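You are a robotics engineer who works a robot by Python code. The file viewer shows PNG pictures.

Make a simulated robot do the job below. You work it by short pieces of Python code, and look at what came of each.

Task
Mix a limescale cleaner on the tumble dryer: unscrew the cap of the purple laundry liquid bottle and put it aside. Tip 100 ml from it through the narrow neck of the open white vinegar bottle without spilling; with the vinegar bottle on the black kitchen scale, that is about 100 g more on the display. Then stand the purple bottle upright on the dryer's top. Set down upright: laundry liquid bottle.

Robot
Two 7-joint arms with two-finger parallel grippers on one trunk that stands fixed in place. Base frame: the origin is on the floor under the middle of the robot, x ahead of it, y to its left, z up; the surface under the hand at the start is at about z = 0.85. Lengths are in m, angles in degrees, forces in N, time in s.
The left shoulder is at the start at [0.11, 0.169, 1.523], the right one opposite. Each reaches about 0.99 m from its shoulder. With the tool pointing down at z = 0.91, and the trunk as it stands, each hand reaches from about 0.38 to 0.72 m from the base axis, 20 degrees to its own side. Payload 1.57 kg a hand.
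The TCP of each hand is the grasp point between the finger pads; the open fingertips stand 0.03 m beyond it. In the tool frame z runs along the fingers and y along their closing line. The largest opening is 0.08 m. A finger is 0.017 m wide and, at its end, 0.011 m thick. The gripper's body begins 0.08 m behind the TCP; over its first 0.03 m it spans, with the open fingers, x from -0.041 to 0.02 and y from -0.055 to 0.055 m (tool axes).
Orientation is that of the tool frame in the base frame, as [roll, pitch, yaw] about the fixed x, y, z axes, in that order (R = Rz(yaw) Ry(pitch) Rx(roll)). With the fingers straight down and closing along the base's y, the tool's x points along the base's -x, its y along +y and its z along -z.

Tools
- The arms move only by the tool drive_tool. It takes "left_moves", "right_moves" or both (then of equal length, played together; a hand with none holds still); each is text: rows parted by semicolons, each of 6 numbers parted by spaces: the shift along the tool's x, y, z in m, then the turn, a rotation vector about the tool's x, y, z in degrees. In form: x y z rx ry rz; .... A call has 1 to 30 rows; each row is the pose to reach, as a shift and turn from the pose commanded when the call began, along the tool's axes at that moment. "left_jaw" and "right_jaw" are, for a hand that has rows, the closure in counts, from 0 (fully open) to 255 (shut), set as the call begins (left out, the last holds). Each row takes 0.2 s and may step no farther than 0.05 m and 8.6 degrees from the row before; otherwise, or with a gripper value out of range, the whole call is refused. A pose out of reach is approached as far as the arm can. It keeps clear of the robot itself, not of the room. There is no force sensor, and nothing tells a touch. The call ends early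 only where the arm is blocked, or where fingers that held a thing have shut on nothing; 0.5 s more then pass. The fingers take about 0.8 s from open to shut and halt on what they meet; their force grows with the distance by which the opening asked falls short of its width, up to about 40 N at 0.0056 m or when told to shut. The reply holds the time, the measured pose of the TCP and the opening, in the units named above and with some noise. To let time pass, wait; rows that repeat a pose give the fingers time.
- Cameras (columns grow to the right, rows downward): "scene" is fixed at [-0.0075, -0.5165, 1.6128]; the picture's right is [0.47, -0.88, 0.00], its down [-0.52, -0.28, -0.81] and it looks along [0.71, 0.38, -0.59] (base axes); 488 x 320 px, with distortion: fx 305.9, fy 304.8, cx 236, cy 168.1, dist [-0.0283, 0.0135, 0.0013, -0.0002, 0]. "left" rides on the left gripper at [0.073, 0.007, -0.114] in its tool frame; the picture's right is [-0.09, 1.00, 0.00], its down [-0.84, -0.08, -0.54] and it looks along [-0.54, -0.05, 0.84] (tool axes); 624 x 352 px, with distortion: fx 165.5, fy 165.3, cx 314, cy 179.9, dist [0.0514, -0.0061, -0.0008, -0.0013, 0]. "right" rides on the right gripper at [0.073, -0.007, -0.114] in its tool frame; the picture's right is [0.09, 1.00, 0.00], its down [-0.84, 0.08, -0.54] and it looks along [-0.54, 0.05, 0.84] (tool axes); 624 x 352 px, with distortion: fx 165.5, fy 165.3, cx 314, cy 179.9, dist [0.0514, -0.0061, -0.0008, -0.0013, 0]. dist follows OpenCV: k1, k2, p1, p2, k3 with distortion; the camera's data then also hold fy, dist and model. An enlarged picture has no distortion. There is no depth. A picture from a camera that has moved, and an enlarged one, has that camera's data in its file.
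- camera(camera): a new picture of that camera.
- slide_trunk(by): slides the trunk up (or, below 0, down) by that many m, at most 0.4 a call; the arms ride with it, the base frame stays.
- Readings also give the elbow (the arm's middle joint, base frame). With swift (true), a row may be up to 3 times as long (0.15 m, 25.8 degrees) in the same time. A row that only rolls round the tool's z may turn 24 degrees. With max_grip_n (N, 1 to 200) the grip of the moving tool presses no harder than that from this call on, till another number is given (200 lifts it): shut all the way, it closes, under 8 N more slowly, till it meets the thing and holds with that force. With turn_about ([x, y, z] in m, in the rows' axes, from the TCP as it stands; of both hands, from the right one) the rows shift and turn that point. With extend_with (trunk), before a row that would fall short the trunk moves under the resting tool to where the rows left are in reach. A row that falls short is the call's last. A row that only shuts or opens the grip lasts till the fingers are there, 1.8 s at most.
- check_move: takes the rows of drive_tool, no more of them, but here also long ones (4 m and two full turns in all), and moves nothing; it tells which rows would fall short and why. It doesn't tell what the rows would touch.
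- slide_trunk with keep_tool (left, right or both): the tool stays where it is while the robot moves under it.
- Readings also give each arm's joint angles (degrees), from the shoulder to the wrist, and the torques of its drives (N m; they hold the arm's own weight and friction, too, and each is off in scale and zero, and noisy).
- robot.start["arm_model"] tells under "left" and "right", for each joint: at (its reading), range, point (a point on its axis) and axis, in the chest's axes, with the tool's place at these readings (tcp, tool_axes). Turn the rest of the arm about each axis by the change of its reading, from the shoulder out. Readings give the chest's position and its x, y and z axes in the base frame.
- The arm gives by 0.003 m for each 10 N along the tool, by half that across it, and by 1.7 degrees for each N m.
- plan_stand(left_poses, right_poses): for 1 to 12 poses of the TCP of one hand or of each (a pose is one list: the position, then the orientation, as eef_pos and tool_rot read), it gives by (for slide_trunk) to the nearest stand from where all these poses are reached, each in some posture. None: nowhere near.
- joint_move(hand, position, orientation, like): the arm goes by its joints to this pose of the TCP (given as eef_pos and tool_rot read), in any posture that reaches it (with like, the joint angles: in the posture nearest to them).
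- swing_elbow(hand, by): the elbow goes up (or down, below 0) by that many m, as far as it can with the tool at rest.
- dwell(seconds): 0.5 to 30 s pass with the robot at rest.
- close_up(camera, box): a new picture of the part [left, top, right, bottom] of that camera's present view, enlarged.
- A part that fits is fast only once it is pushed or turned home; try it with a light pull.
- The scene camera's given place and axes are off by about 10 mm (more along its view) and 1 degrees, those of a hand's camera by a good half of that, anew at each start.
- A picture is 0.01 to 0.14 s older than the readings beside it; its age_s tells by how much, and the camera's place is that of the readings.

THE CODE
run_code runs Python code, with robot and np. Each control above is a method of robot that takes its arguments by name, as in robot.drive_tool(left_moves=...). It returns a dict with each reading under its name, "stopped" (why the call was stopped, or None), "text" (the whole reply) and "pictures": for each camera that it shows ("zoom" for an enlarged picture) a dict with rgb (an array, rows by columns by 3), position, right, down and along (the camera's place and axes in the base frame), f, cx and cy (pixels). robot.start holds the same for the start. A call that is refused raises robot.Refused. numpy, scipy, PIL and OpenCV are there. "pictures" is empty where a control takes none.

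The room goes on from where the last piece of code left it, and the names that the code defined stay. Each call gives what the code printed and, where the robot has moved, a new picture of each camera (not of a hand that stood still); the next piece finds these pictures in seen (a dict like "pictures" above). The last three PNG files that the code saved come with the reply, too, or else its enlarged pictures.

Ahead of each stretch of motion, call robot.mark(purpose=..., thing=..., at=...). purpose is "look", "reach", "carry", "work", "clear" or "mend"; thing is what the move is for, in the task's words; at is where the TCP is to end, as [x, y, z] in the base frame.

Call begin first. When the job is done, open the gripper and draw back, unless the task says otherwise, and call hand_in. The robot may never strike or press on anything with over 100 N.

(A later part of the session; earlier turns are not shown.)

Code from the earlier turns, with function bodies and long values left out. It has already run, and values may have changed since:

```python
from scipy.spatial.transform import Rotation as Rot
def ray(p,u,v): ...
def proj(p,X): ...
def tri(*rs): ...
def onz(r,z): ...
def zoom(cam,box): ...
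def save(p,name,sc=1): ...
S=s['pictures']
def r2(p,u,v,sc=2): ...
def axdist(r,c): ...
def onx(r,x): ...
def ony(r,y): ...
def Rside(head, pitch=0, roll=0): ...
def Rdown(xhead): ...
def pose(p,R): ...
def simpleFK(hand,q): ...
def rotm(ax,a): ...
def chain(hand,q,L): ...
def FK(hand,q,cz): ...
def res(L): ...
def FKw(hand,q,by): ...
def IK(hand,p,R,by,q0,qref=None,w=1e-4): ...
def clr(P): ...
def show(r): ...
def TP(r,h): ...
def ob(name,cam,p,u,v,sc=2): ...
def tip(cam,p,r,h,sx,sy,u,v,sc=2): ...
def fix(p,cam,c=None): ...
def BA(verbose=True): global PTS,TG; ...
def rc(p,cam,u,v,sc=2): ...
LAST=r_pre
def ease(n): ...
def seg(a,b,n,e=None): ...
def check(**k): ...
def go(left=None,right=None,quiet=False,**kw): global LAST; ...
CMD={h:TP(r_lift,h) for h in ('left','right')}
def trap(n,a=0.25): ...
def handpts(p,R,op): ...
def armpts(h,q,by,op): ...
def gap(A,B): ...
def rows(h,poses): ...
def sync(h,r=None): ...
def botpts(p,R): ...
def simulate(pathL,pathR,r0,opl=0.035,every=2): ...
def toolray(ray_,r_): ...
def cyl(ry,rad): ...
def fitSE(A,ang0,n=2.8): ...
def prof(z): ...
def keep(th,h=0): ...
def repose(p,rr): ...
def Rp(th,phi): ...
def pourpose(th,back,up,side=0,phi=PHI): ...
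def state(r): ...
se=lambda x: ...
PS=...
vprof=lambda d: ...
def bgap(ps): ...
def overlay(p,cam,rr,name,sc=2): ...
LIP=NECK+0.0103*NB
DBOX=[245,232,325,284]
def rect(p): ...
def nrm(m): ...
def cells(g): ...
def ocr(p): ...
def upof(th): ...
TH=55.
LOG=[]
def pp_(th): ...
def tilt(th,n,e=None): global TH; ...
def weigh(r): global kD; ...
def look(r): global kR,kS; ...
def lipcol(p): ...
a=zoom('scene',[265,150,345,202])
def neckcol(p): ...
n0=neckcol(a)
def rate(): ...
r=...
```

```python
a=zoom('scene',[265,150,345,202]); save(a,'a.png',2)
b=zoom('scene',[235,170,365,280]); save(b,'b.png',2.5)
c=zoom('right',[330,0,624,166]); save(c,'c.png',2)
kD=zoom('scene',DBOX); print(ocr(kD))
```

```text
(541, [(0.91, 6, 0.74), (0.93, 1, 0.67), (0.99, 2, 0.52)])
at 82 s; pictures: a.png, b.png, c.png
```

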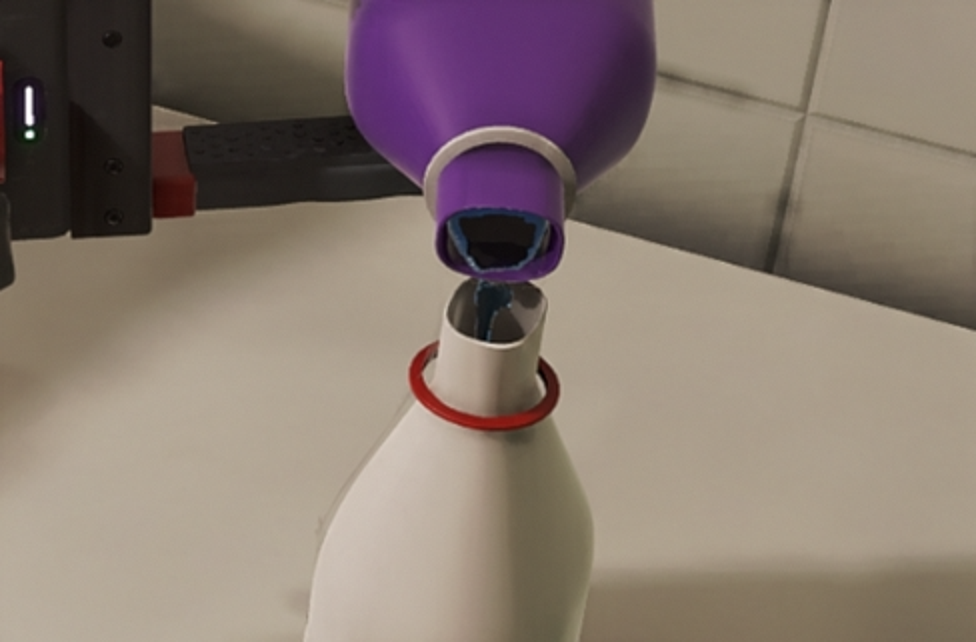

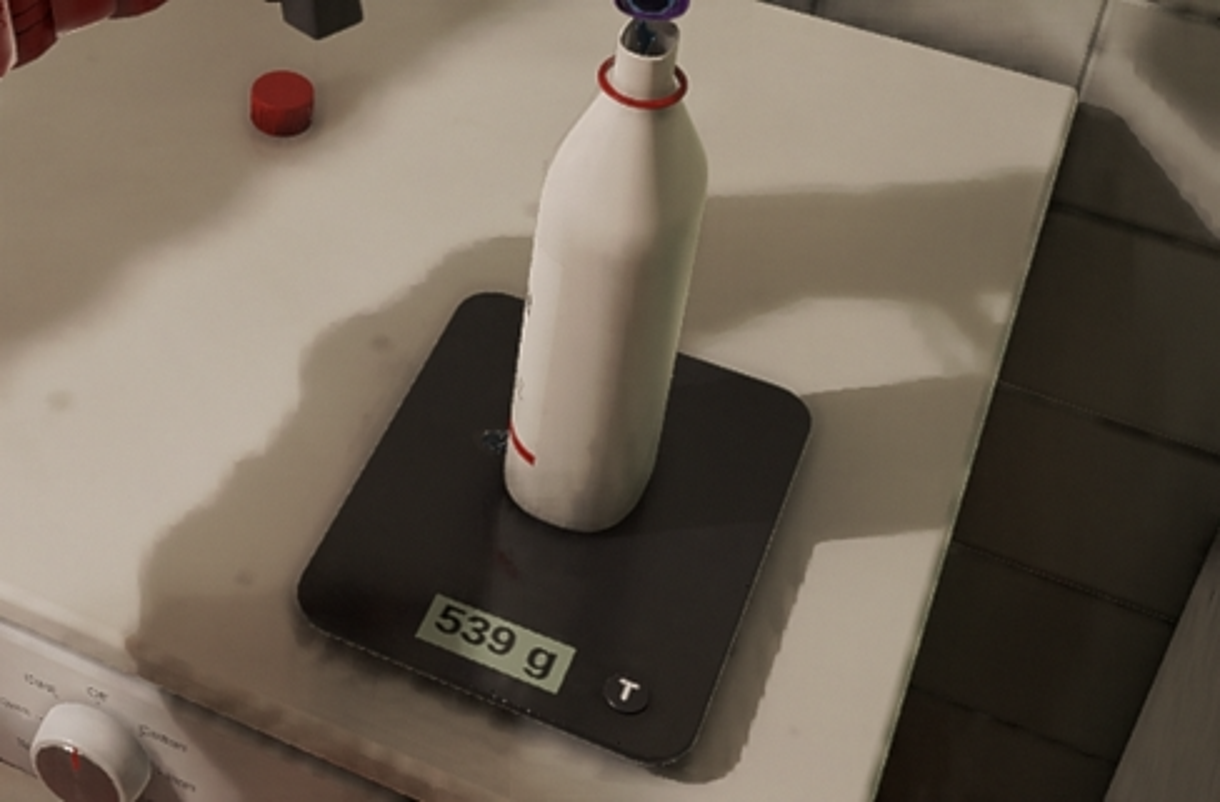

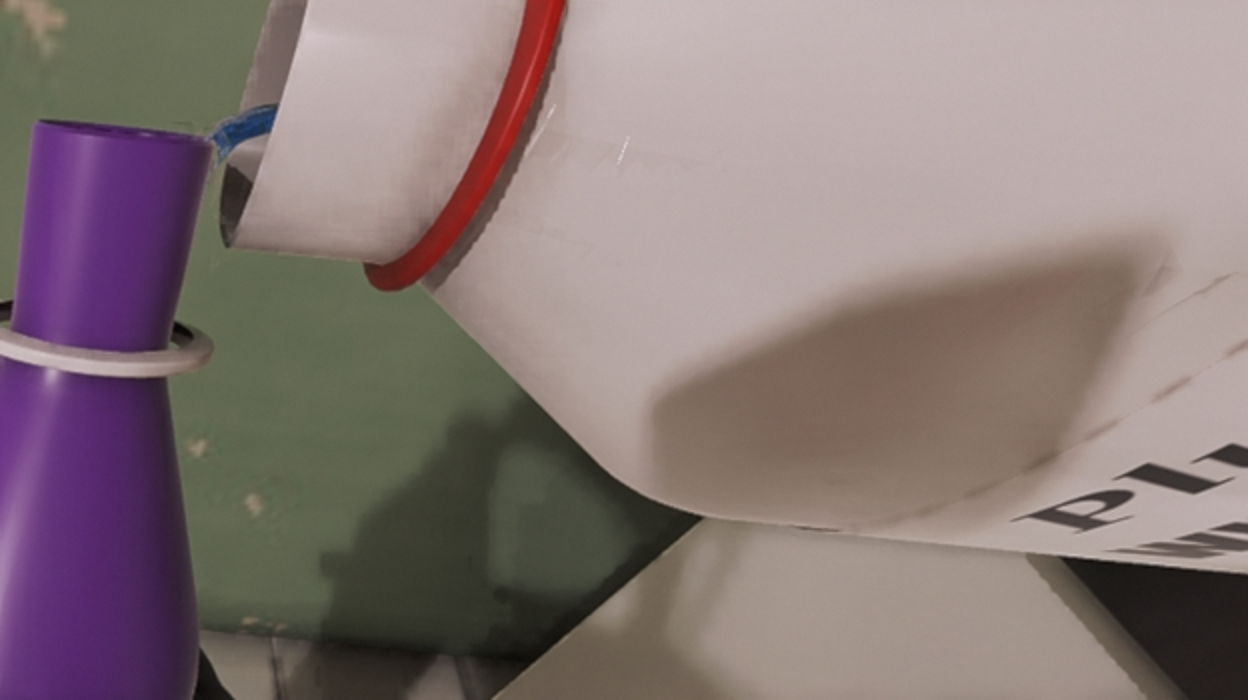

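```python
SD=0.0005; BACK=0.003; DUP=0.0005
FR=[]; hist=[]; bad=0
for i in range(40):
    if len(hist)>=3: q=(hist[-1][1]-hist[-3][1])/(hist[-1][0]-hist[-3][0])
    else: q=3
    step=0.3 if q<2.5 else 0.22 if q<4 else 0.12 if q<5.5 else 0.02
    r=tilt(TH+step,2); w=weigh(r)
    if hist and not (-1<=w-hist[-1][1]<=9+5*bad):
        bad+=1
        if bad>=2: print('odd readings'); break
        continue
    bad=0; hist.append((r['clock'],w))
    if w+q*0.9>=598 or r['stopped']: break
    if w<585: FR.append(zoom('scene',[265,150,345,202])['rgb'][90:290,140:310])
r=tilt(TH-10,4,np.array([0.35,0.7,0.92,1])); w=weigh(r)
r=robot.dwell(seconds=1.5); w=weigh(r)
FR.append(zoom('scene',[265,150,345,202])['rgb'][90:290,140:310])
FR+= [FR[0]*0]*(-len(FR)%6)
save(np.vstack([np.hstack(FR[i:i+6]) for i in range(0,len(FR),6)]),'a.png',1.5)
b=zoom('scene',[255,215,345,274]); save(b,'b.png',2.5)
c=zoom('right',[330,0,624,166]); save(c,'c.png',2)
```

```text
85.5 91.12 [91.23  0.74  4.59  0.98] 552 [(0.94, 6, 0.77), (0.93, 6, 0.75), (0.92, 3, 0.67)]
86.2 91.34 [91.51  1.78  5.37  0.69] 554 [(0.95, 6, 0.78), (0.9, 6, 0.73), (0.95, 1, 0.65)]
87.0 91.56 [91.7   0.83  3.97  1.27] 556 [(0.95, 6, 0.78), (0.93, 6, 0.75), (0.92, 5, 0.89)]
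87.5 91.78 [91.7   1.09  4.17  1.77] 557 [(0.95, 6, 0.78), (0.93, 6, 0.75), (0.95, 2, 0.54)]
88.3 92.08 [92.35  1.94  4.13  1.83] 560 [(0.95, 6, 0.78), (0.9, 5, 0.87), (0.99, 9, 0.87)]
88.8 92.3 [92.66  2.04  3.47  1.91] 562 [(0.95, 6, 0.77), (0.89, 5, 0.86), (0.92, 3, 0.67)]
89.6 92.52 [92.84  2.27  3.4   1.46] 565 [(0.95, 6, 0.77), (0.89, 5, 0.86), (0.94, 6, 0.76)]
90.2 92.74 [92.84  1.86  3.6   1.75] 568 [(0.95, 6, 0.77), (0.89, 5, 0.86), (0.98, 3, 0.85)]
90.6 92.86 [92.84  1.83  3.6   1.84] 570 [(0.95, 6, 0.78), (0.97, 2, 0.47), (0.99, 9, 0.87)]
91.4 92.98 [93.22  1.05  5.03  0.59] 573 [(0.95, 6, 0.77), (0.97, 2, 0.47), (0.94, 8, 0.8)]
92.2 93.1 [93.23  1.78  3.81  0.95] 576 [(0.95, 6, 0.78), (0.97, 2, 0.47), (0.92, 5, 0.89)]
92.7 93.32 [93.68  1.66  3.77  1.01] 579 [(0.95, 6, 0.78), (0.96, 2, 0.49), (0.94, 8, 0.81)]
93.3 93.44 [93.6   2.22  6.3   2.48] 582 [(0.95, 6, 0.78), (0.96, 3, 0.87), (0.92, 3, 0.67)]
94.0 93.56 [93.99  0.78  4.51  0.07] 585 [(0.95, 6, 0.78), (0.96, 3, 0.86), (0.94, 6, 0.76)]
94.6 93.68 [93.99  1.85  4.71  2.31] 588 [(0.95, 6, 0.78), (0.95, 3, 0.85), (0.98, 3, 0.85)]
95.4 93.8 [93.99  3.1   4.51  1.04] 591 [(0.95, 6, 0.78), (0.93, 8, 0.8), (0.99, 2, 0.52)]
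96.0 93.92 [94.38  3.45  4.93 -0.06] 594 [(0.95, 6, 0.78), (0.93, 8, 0.8), (0.95, 1, 0.65)]
96.6 94.04 [94.47  2.96  4.9   0.18] 596 [(0.95, 6, 0.77), (0.93, 8, 0.8), (0.92, 5, 0.89)]
97.9 84.04 [84.52  2.93  4.59  1.06] 600 [(0.92, 5, 0.89), (0.99, 9, 0.86), (0.99, 9, 0.87)]
99.4 84.04 [84.41  2.93  4.75  1.04] 600 [(0.92, 5, 0.9), (0.98, 9, 0.86), (0.99, 9, 0.87)]
at 100 s; pictures: scene, right, a.png, b.png, c.png
```

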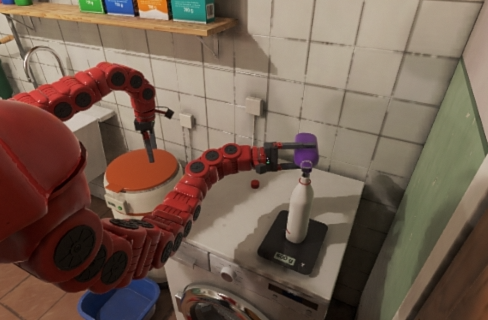

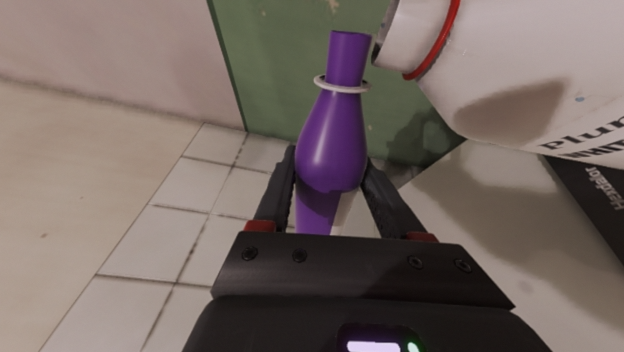

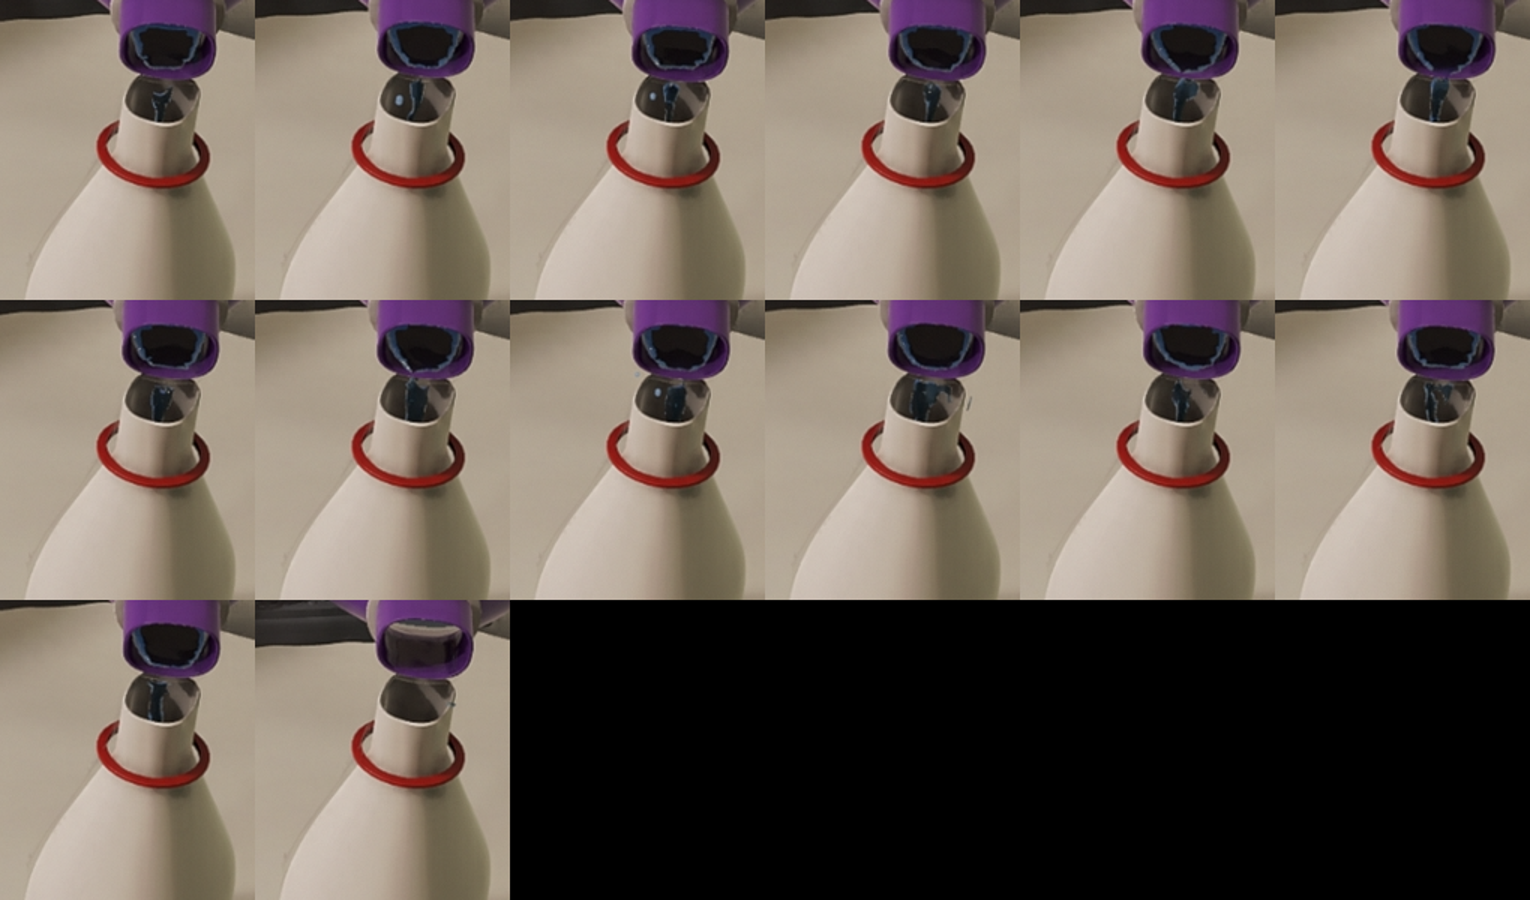

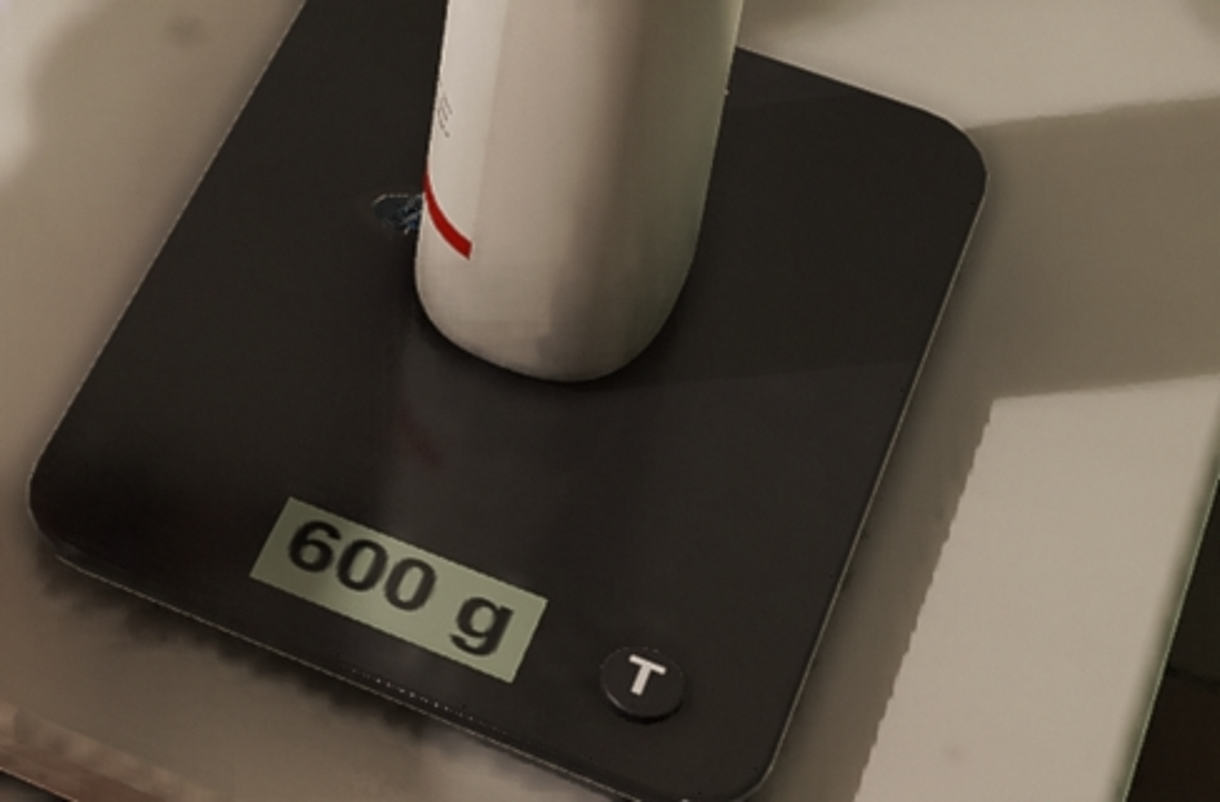

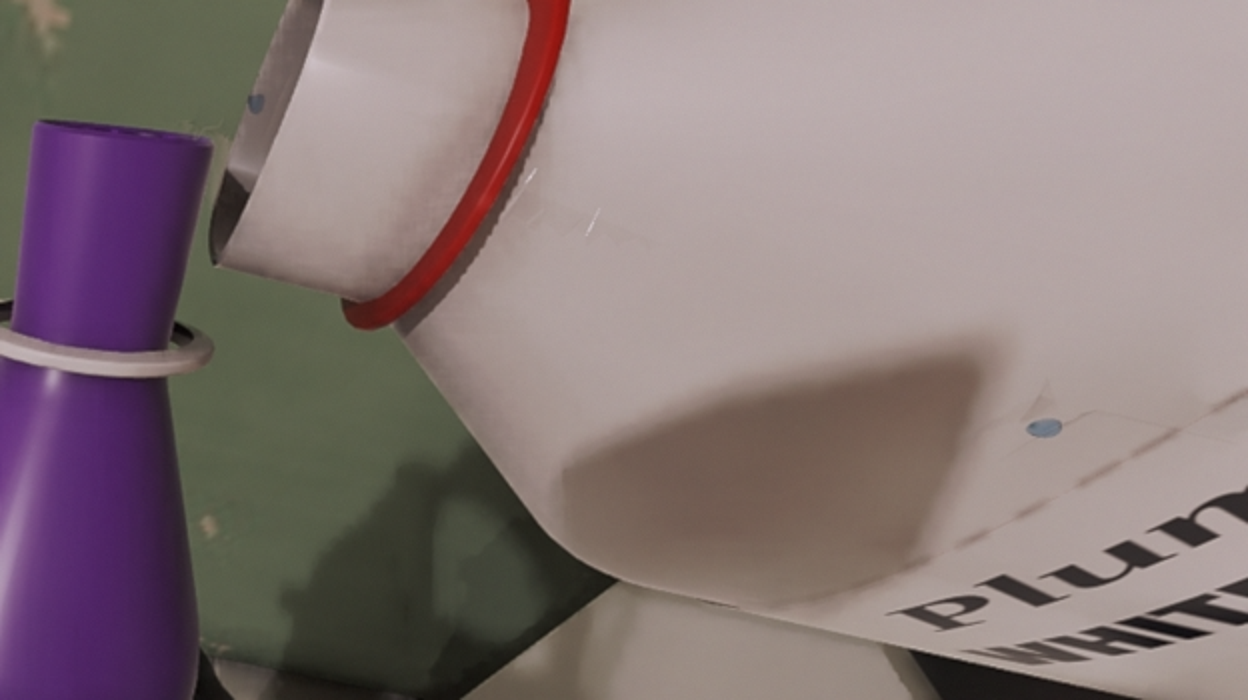

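```python
from scipy.interpolate import PchipInterpolator
AX2=np.array([0.985,-0.008,-0.170]); AX2/=np.linalg.norm(AX2)
Rf=Rp(0,-138); a=Rf.apply(AX2); Rf=Rot.from_rotvec(np.cross(a,[0,0,1]))*Rf
pf=np.array([0.757,-0.203,0.9638])
print(Rf.as_matrix())
l0=CMD['right'][0]+CMD['right'][1].apply(LIP); lf=pf+Rf.apply(LIP)
N=30; u=np.arange(1,N+1)/N
sm=lambda x:(lambda y:y*y*(3-2*y))(np.clip(x,0,1))
rs=[x[1] for x in seg(CMD['right'],(pf,Rf),N,sm(u/0.72))]
zz=PchipInterpolator([-0.1,0,0.27,0.4,0.85,1,1.1],[l0[2],l0[2],l0[2]+0.04,l0[2]+0.04,lf[2]+0.012,lf[2],lf[2]])(u)
pathR=[(np.array([l0[0]+(lf[0]-l0[0])*sm((k-0.03)/0.6),l0[1]+(lf[1]-l0[1])*sm((k-0.12)/0.65),z])-R.apply(LIP),R) for k,z,R in zip(u,zz,rs)]
g_=np.array([bgap(p) for p in pathR]); print(g_)
print(np.array([(p[0]+p[1].apply(PS))[:,2].min() for p in pathR]))
simulate([CMD['left']]*N,pathR,LAST,0.08,5)
ok='every row' in check(right=pathR)
```

```text
[[ 0.1169 -0.6947  0.7098]
 [-0.1238 -0.7193 -0.6836]
 [ 0.9854 -0.008  -0.1701]]
[0.0057 0.0091 0.0126 0.0185 0.0255 0.0327 0.0397 0.0461 0.0529 0.0612 0.0708 0.0811 0.0892 0.0936 0.0981 0.103  0.1077 0.1117 0.1155 0.1194 0.1233 0.1265
 0.1278 0.1278 0.1278 0.1278 0.1278 0.1278 0.1278 0.1278]
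[1.0762 1.0757 1.0743 1.0714 1.0664 1.059  1.0488 1.0357 1.0207 1.0063 0.9932 0.9818 0.9712 0.9604 0.9498 0.9396 0.9297 0.9201 0.9107 0.9015 0.8924 0.8836
 0.8756 0.8688 0.8635 0.8596 0.8559 0.8527 0.8503 0.8494]
4 [  0.  15.  -6.  15. -95. -22. -34.] [ 47.  33. -30.   1.   9. -34. 139.] 0.0 0.0 0.177 0.382 0.214 0.169
9 [  0.  14.  -8.  16. -94. -20. -62.] [ 47.  33. -30.   1.   9. -34. 139.] 0.0 0.0 0.169 0.355 0.209 0.196
14 [ -0.  13. -12.  16. -92. -20. -94.] [ 47.  33. -30.   1.   9. -34. 139.] 0.0 0.0 0.153 0.312 0.208 0.235
19 [  -2.   12.  -13.   16.  -93.  -20. -108.] [ 47.  33. -30.   1.   9. -34. 139.] 0.0 0.0 0.14 0.282 0.192 0.27
24 [  -4.   12.  -11.   14.  -94.  -21. -101.] [ 47.  33. -30.   1.   9. -34. 139.] 0.0 0.0 0.134 0.287 0.154 0.279
29 [ -5.  12. -10.  13. -95. -21. -97.] [ 47.  33. -30.   1.   9. -34. 139.] 0.0 0.0 0.134 0.293 0.14 0.279
min gap 0.13339784973252153
every row is in reach
at 103 s; pictures: scene
```

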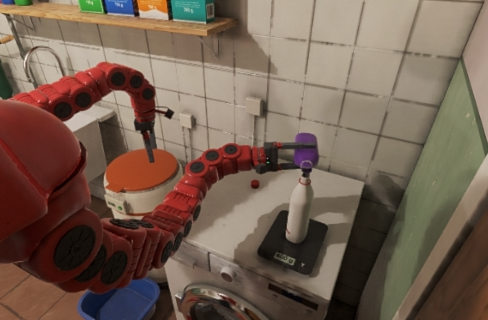

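```python
robot.mark(purpose='carry',thing="purple laundry liquid bottle, upright on the dryer's top",at=[float(a) for a in pf])
r=go(right=pathR); r_dn=r
uv=proj(fix(S['scene'],'scene'),np.r_[pf[:2],0.88])[0]
a=zoom('scene',[uv[0]-40,uv[1]-26,uv[0]+40,uv[1]+26]); save(a,'a.png',2)
b=zoom('right',[250,0,430,101]); save(b,'b.png',2)
c=zoom('right',[400,100,624,226]); save(c,'c.png',2)
t,R=TP(r,'right'); print(R.apply(AX2))
```

```text
right err [ 0.0012 -0.0016  0.0004] [-0.09  0.34  0.52]
stopped: None
clock: 109.8
left_eef_pos: [0.6735, 0.1797, 1.0299]
left_tool_rot: [-179.9, 0.0, -56.1]
left_opening: 0.08
left_joint angles: [47.4, 33.4, -30.8, 1.4, 8.9, -33.4, 139.3]
left_joint torques: [-0.63, 9.77, 2.05, 3.11, -0.1, -0.01, 0.01]
left_elbow: [0.4812, 0.2307, 1.2994]
right_eef_pos: [0.7582, -0.2046, 0.9642]
right_tool_rot: [-174.2, -80.5, -49.9]
right_opening: 0.0529
right_joint angles: [4.7, 12.1, -15.9, 11.8, -105.5, -20.1, -92.1]
right_joint torques: [-0.55, 21.84, -4.99, 9.03, -2.25, 0.15, -0.1]
right_elbow: [0.3852, -0.063, 1.0177]
right joints allow a turn about the tool's z of: [260.0, -140.0]
trunk travel left (down, up): [-0.722, 0.168]
chest position: [0.0048, 0.0011, 1.322]
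chest axes: [[1.0, 0.0, -0.0035], [0.0, 1.0, -0.0005], [0.0035, 0.0005, 1.0]]
[-0.0103 -0.0021  0.9999]
at 110 s; pictures: scene, right, a.png, b.png, c.png
```

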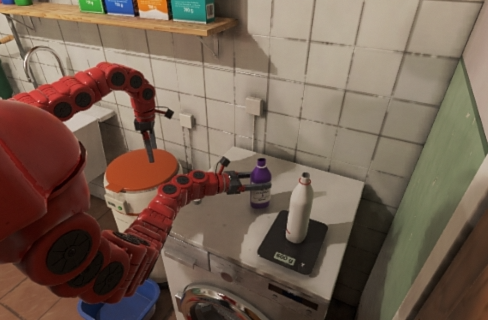

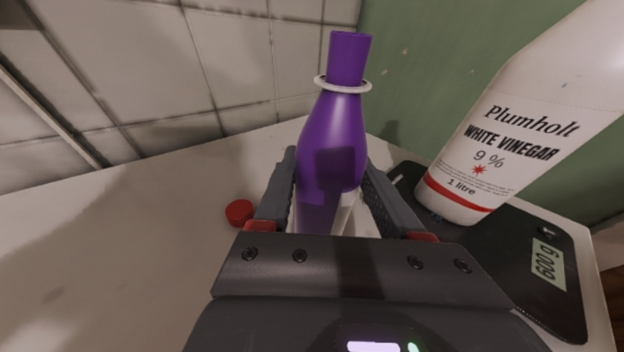

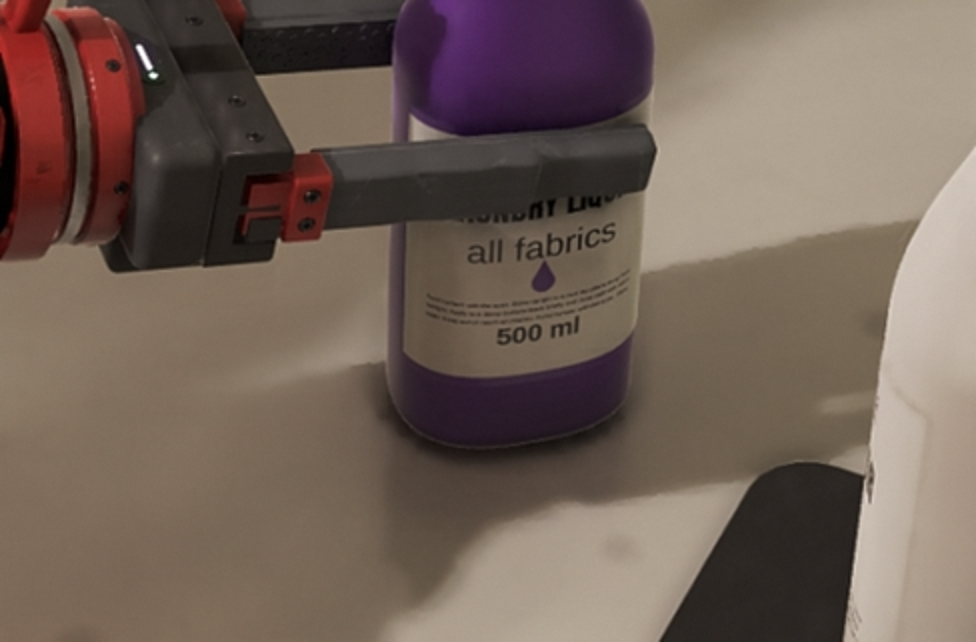

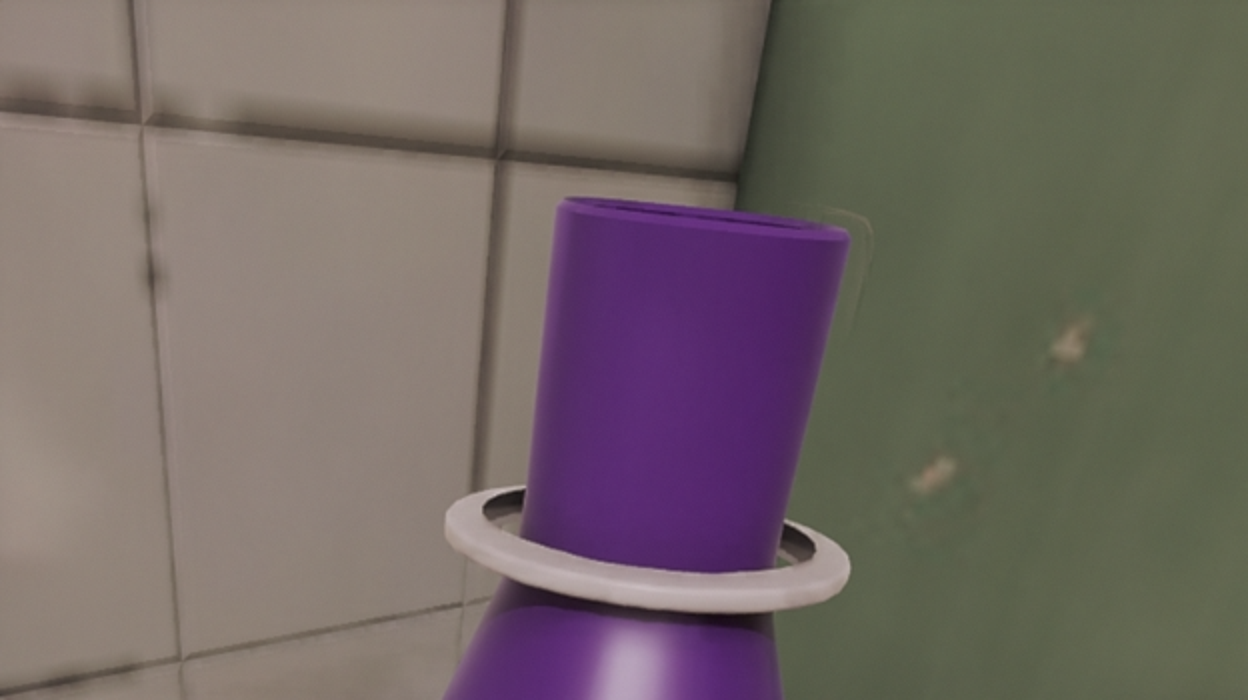

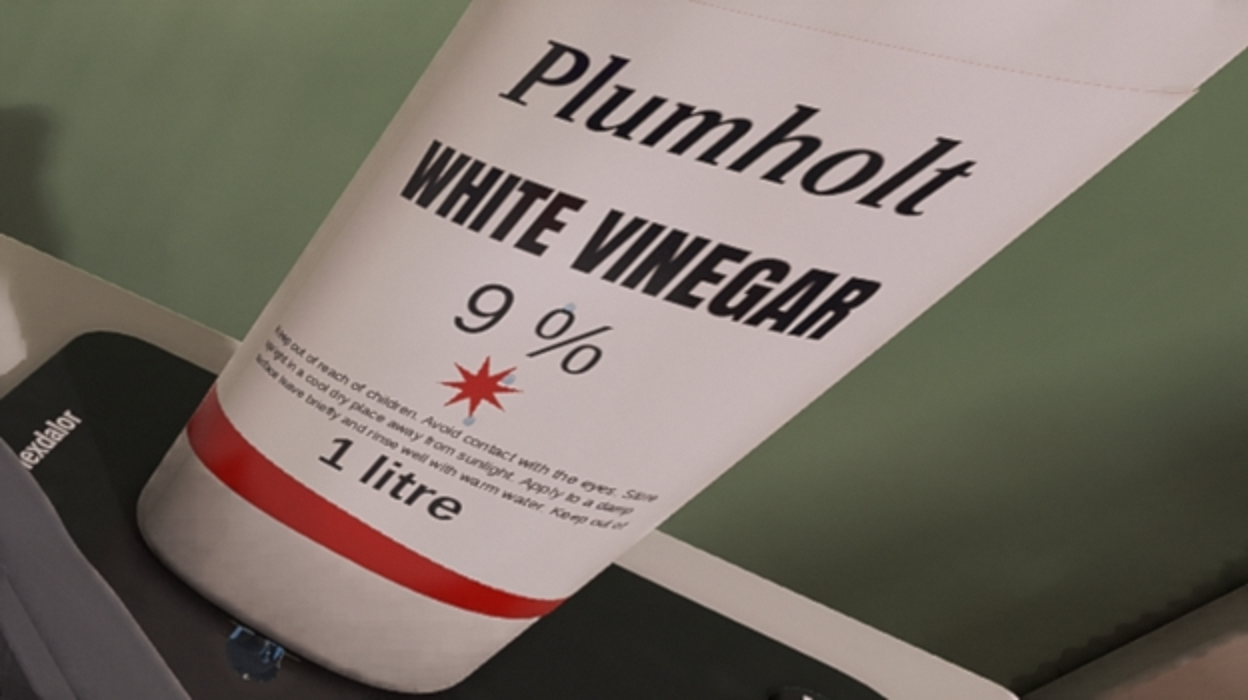

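```python
zf=Rf.apply([0,0,1]); pend=pf-0.125*zf+[0,0,0.06]
robot.mark(purpose='clear',thing='purple laundry liquid bottle',at=[float(a) for a in pend])
r=go(right=[(CMD['right'][0]-[0,0,0.0006],Rf)],right_jaw=0,quiet=True); print(r['right_opening'])
p0=CMD['right'][0]; N=10
pathR=[(p0-0.125*zf*k+[0,0,0.06*k**2],Rf) for k in ease(N)]
simulate([CMD['left']]*N,pathR,LAST,0.08,5)
if r['right_opening']>0.075 and 'every row' in check(right=pathR): r=go(right=pathR)
a=zoom('scene',[170,135,370,285]); save(a,'a.png',2.5)
uv=proj(fix(S['scene'],'scene'),[0.67,0,0.86])[0]
b=zoom('scene',[uv[0]-40,uv[1]-26,uv[0]+40,uv[1]+26]); save(b,'b.png',2)
c=zoom('right',[200,20,624,300]); save(c,'c.png',2)
```

```text
0.0797
4 [   0.    9.  -21.   16. -111.  -21. -102.] [ 47.  33. -30.   1.   9. -33. 139.] 0.0 0.0 0.112 0.242 0.165 0.328
9 [  -7.    8.  -25.   20. -118.  -22. -113.] [ 47.  33. -30.   1.   9. -33. 139.] 0.0 0.0 0.102 0.184 0.221 0.381
min gap 0.10200710304043097
every row is in reach
right err [-0.0005 -0.0011 -0.0022] [-0.    0.13  0.42]
stopped: None
clock: 113.6
left_eef_pos: [0.6737, 0.1802, 1.0297]
left_tool_rot: [-179.9, 0.0, -56.1]
left_opening: 0.08
left_joint angles: [47.1, 33.4, -30.5, 1.3, 8.9, -33.3, 139.2]
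left_joint torques: [-0.22, 9.59, 1.5, 2.42, -0.11, -0.04, 0.02]
left_elbow: [0.485, 0.2267, 1.3]
right_eef_pos: [0.6678, -0.1187, 1.0423]
right_tool_rot: [-174.8, -80.3, -49.2]
right_opening: 0.0797
right_joint angles: [-8.3, 8.1, -24.1, 19.6, -116.4, -21.9, -111.8]
right_joint torques: [-1.38, 14.72, -5.03, 4.15, -1.92, 0.55, -0.04]
right_elbow: [0.3014, 0.0239, 1.0408]
right joints allow a turn about the tool's z of: [290.0, -70.0]
trunk travel left (down, up): [-0.722, 0.168]
chest position: [0.0046, 0.0006, 1.3242]
chest axes: [[1.0, 0.0, -0.0029], [0.0, 1.0, -0.0008], [0.0029, 0.0008, 1.0]]
at 114 s; pictures: scene, right, a.png, b.png, c.png
```

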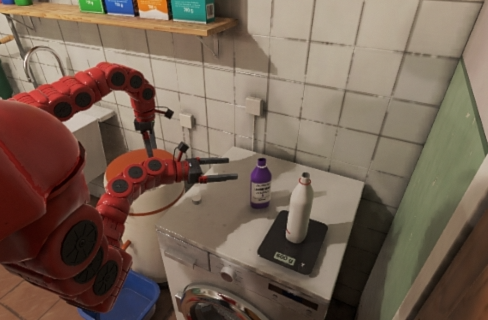

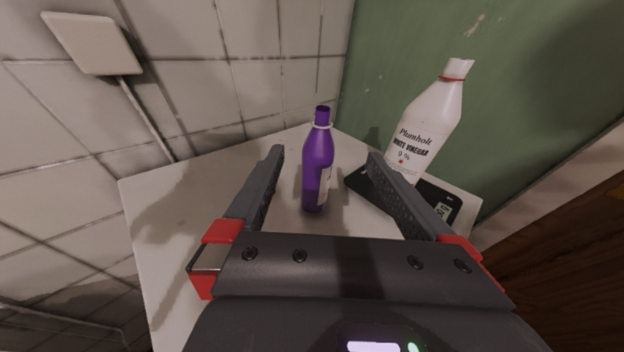

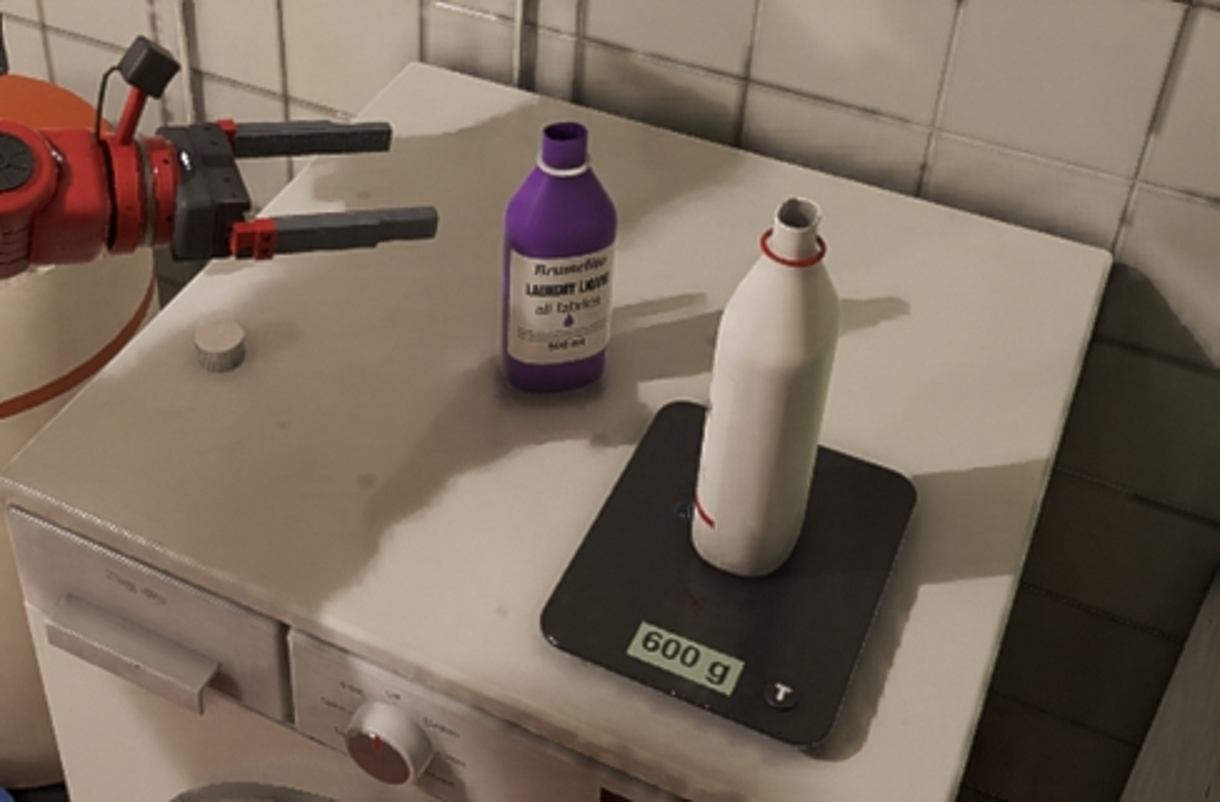

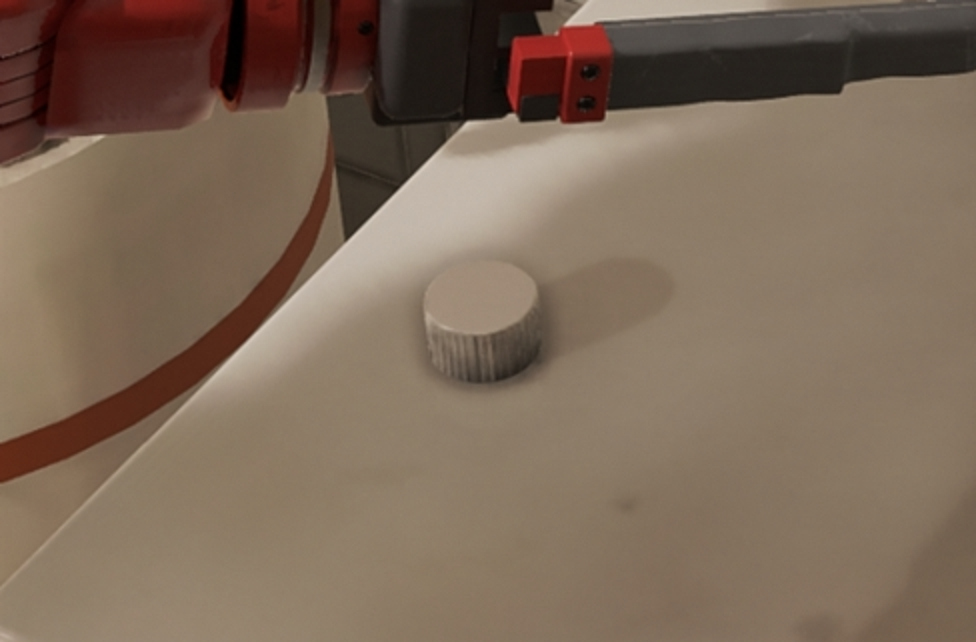

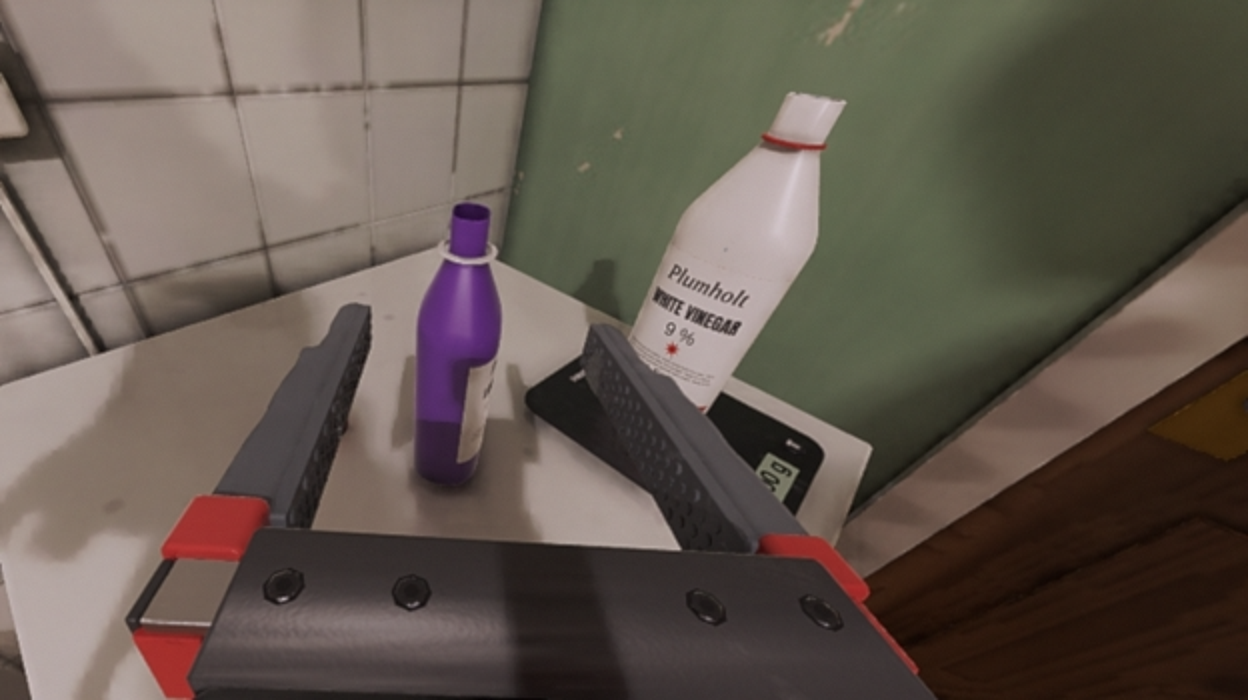

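Request:
hand_in()

```text
Handed in.
```

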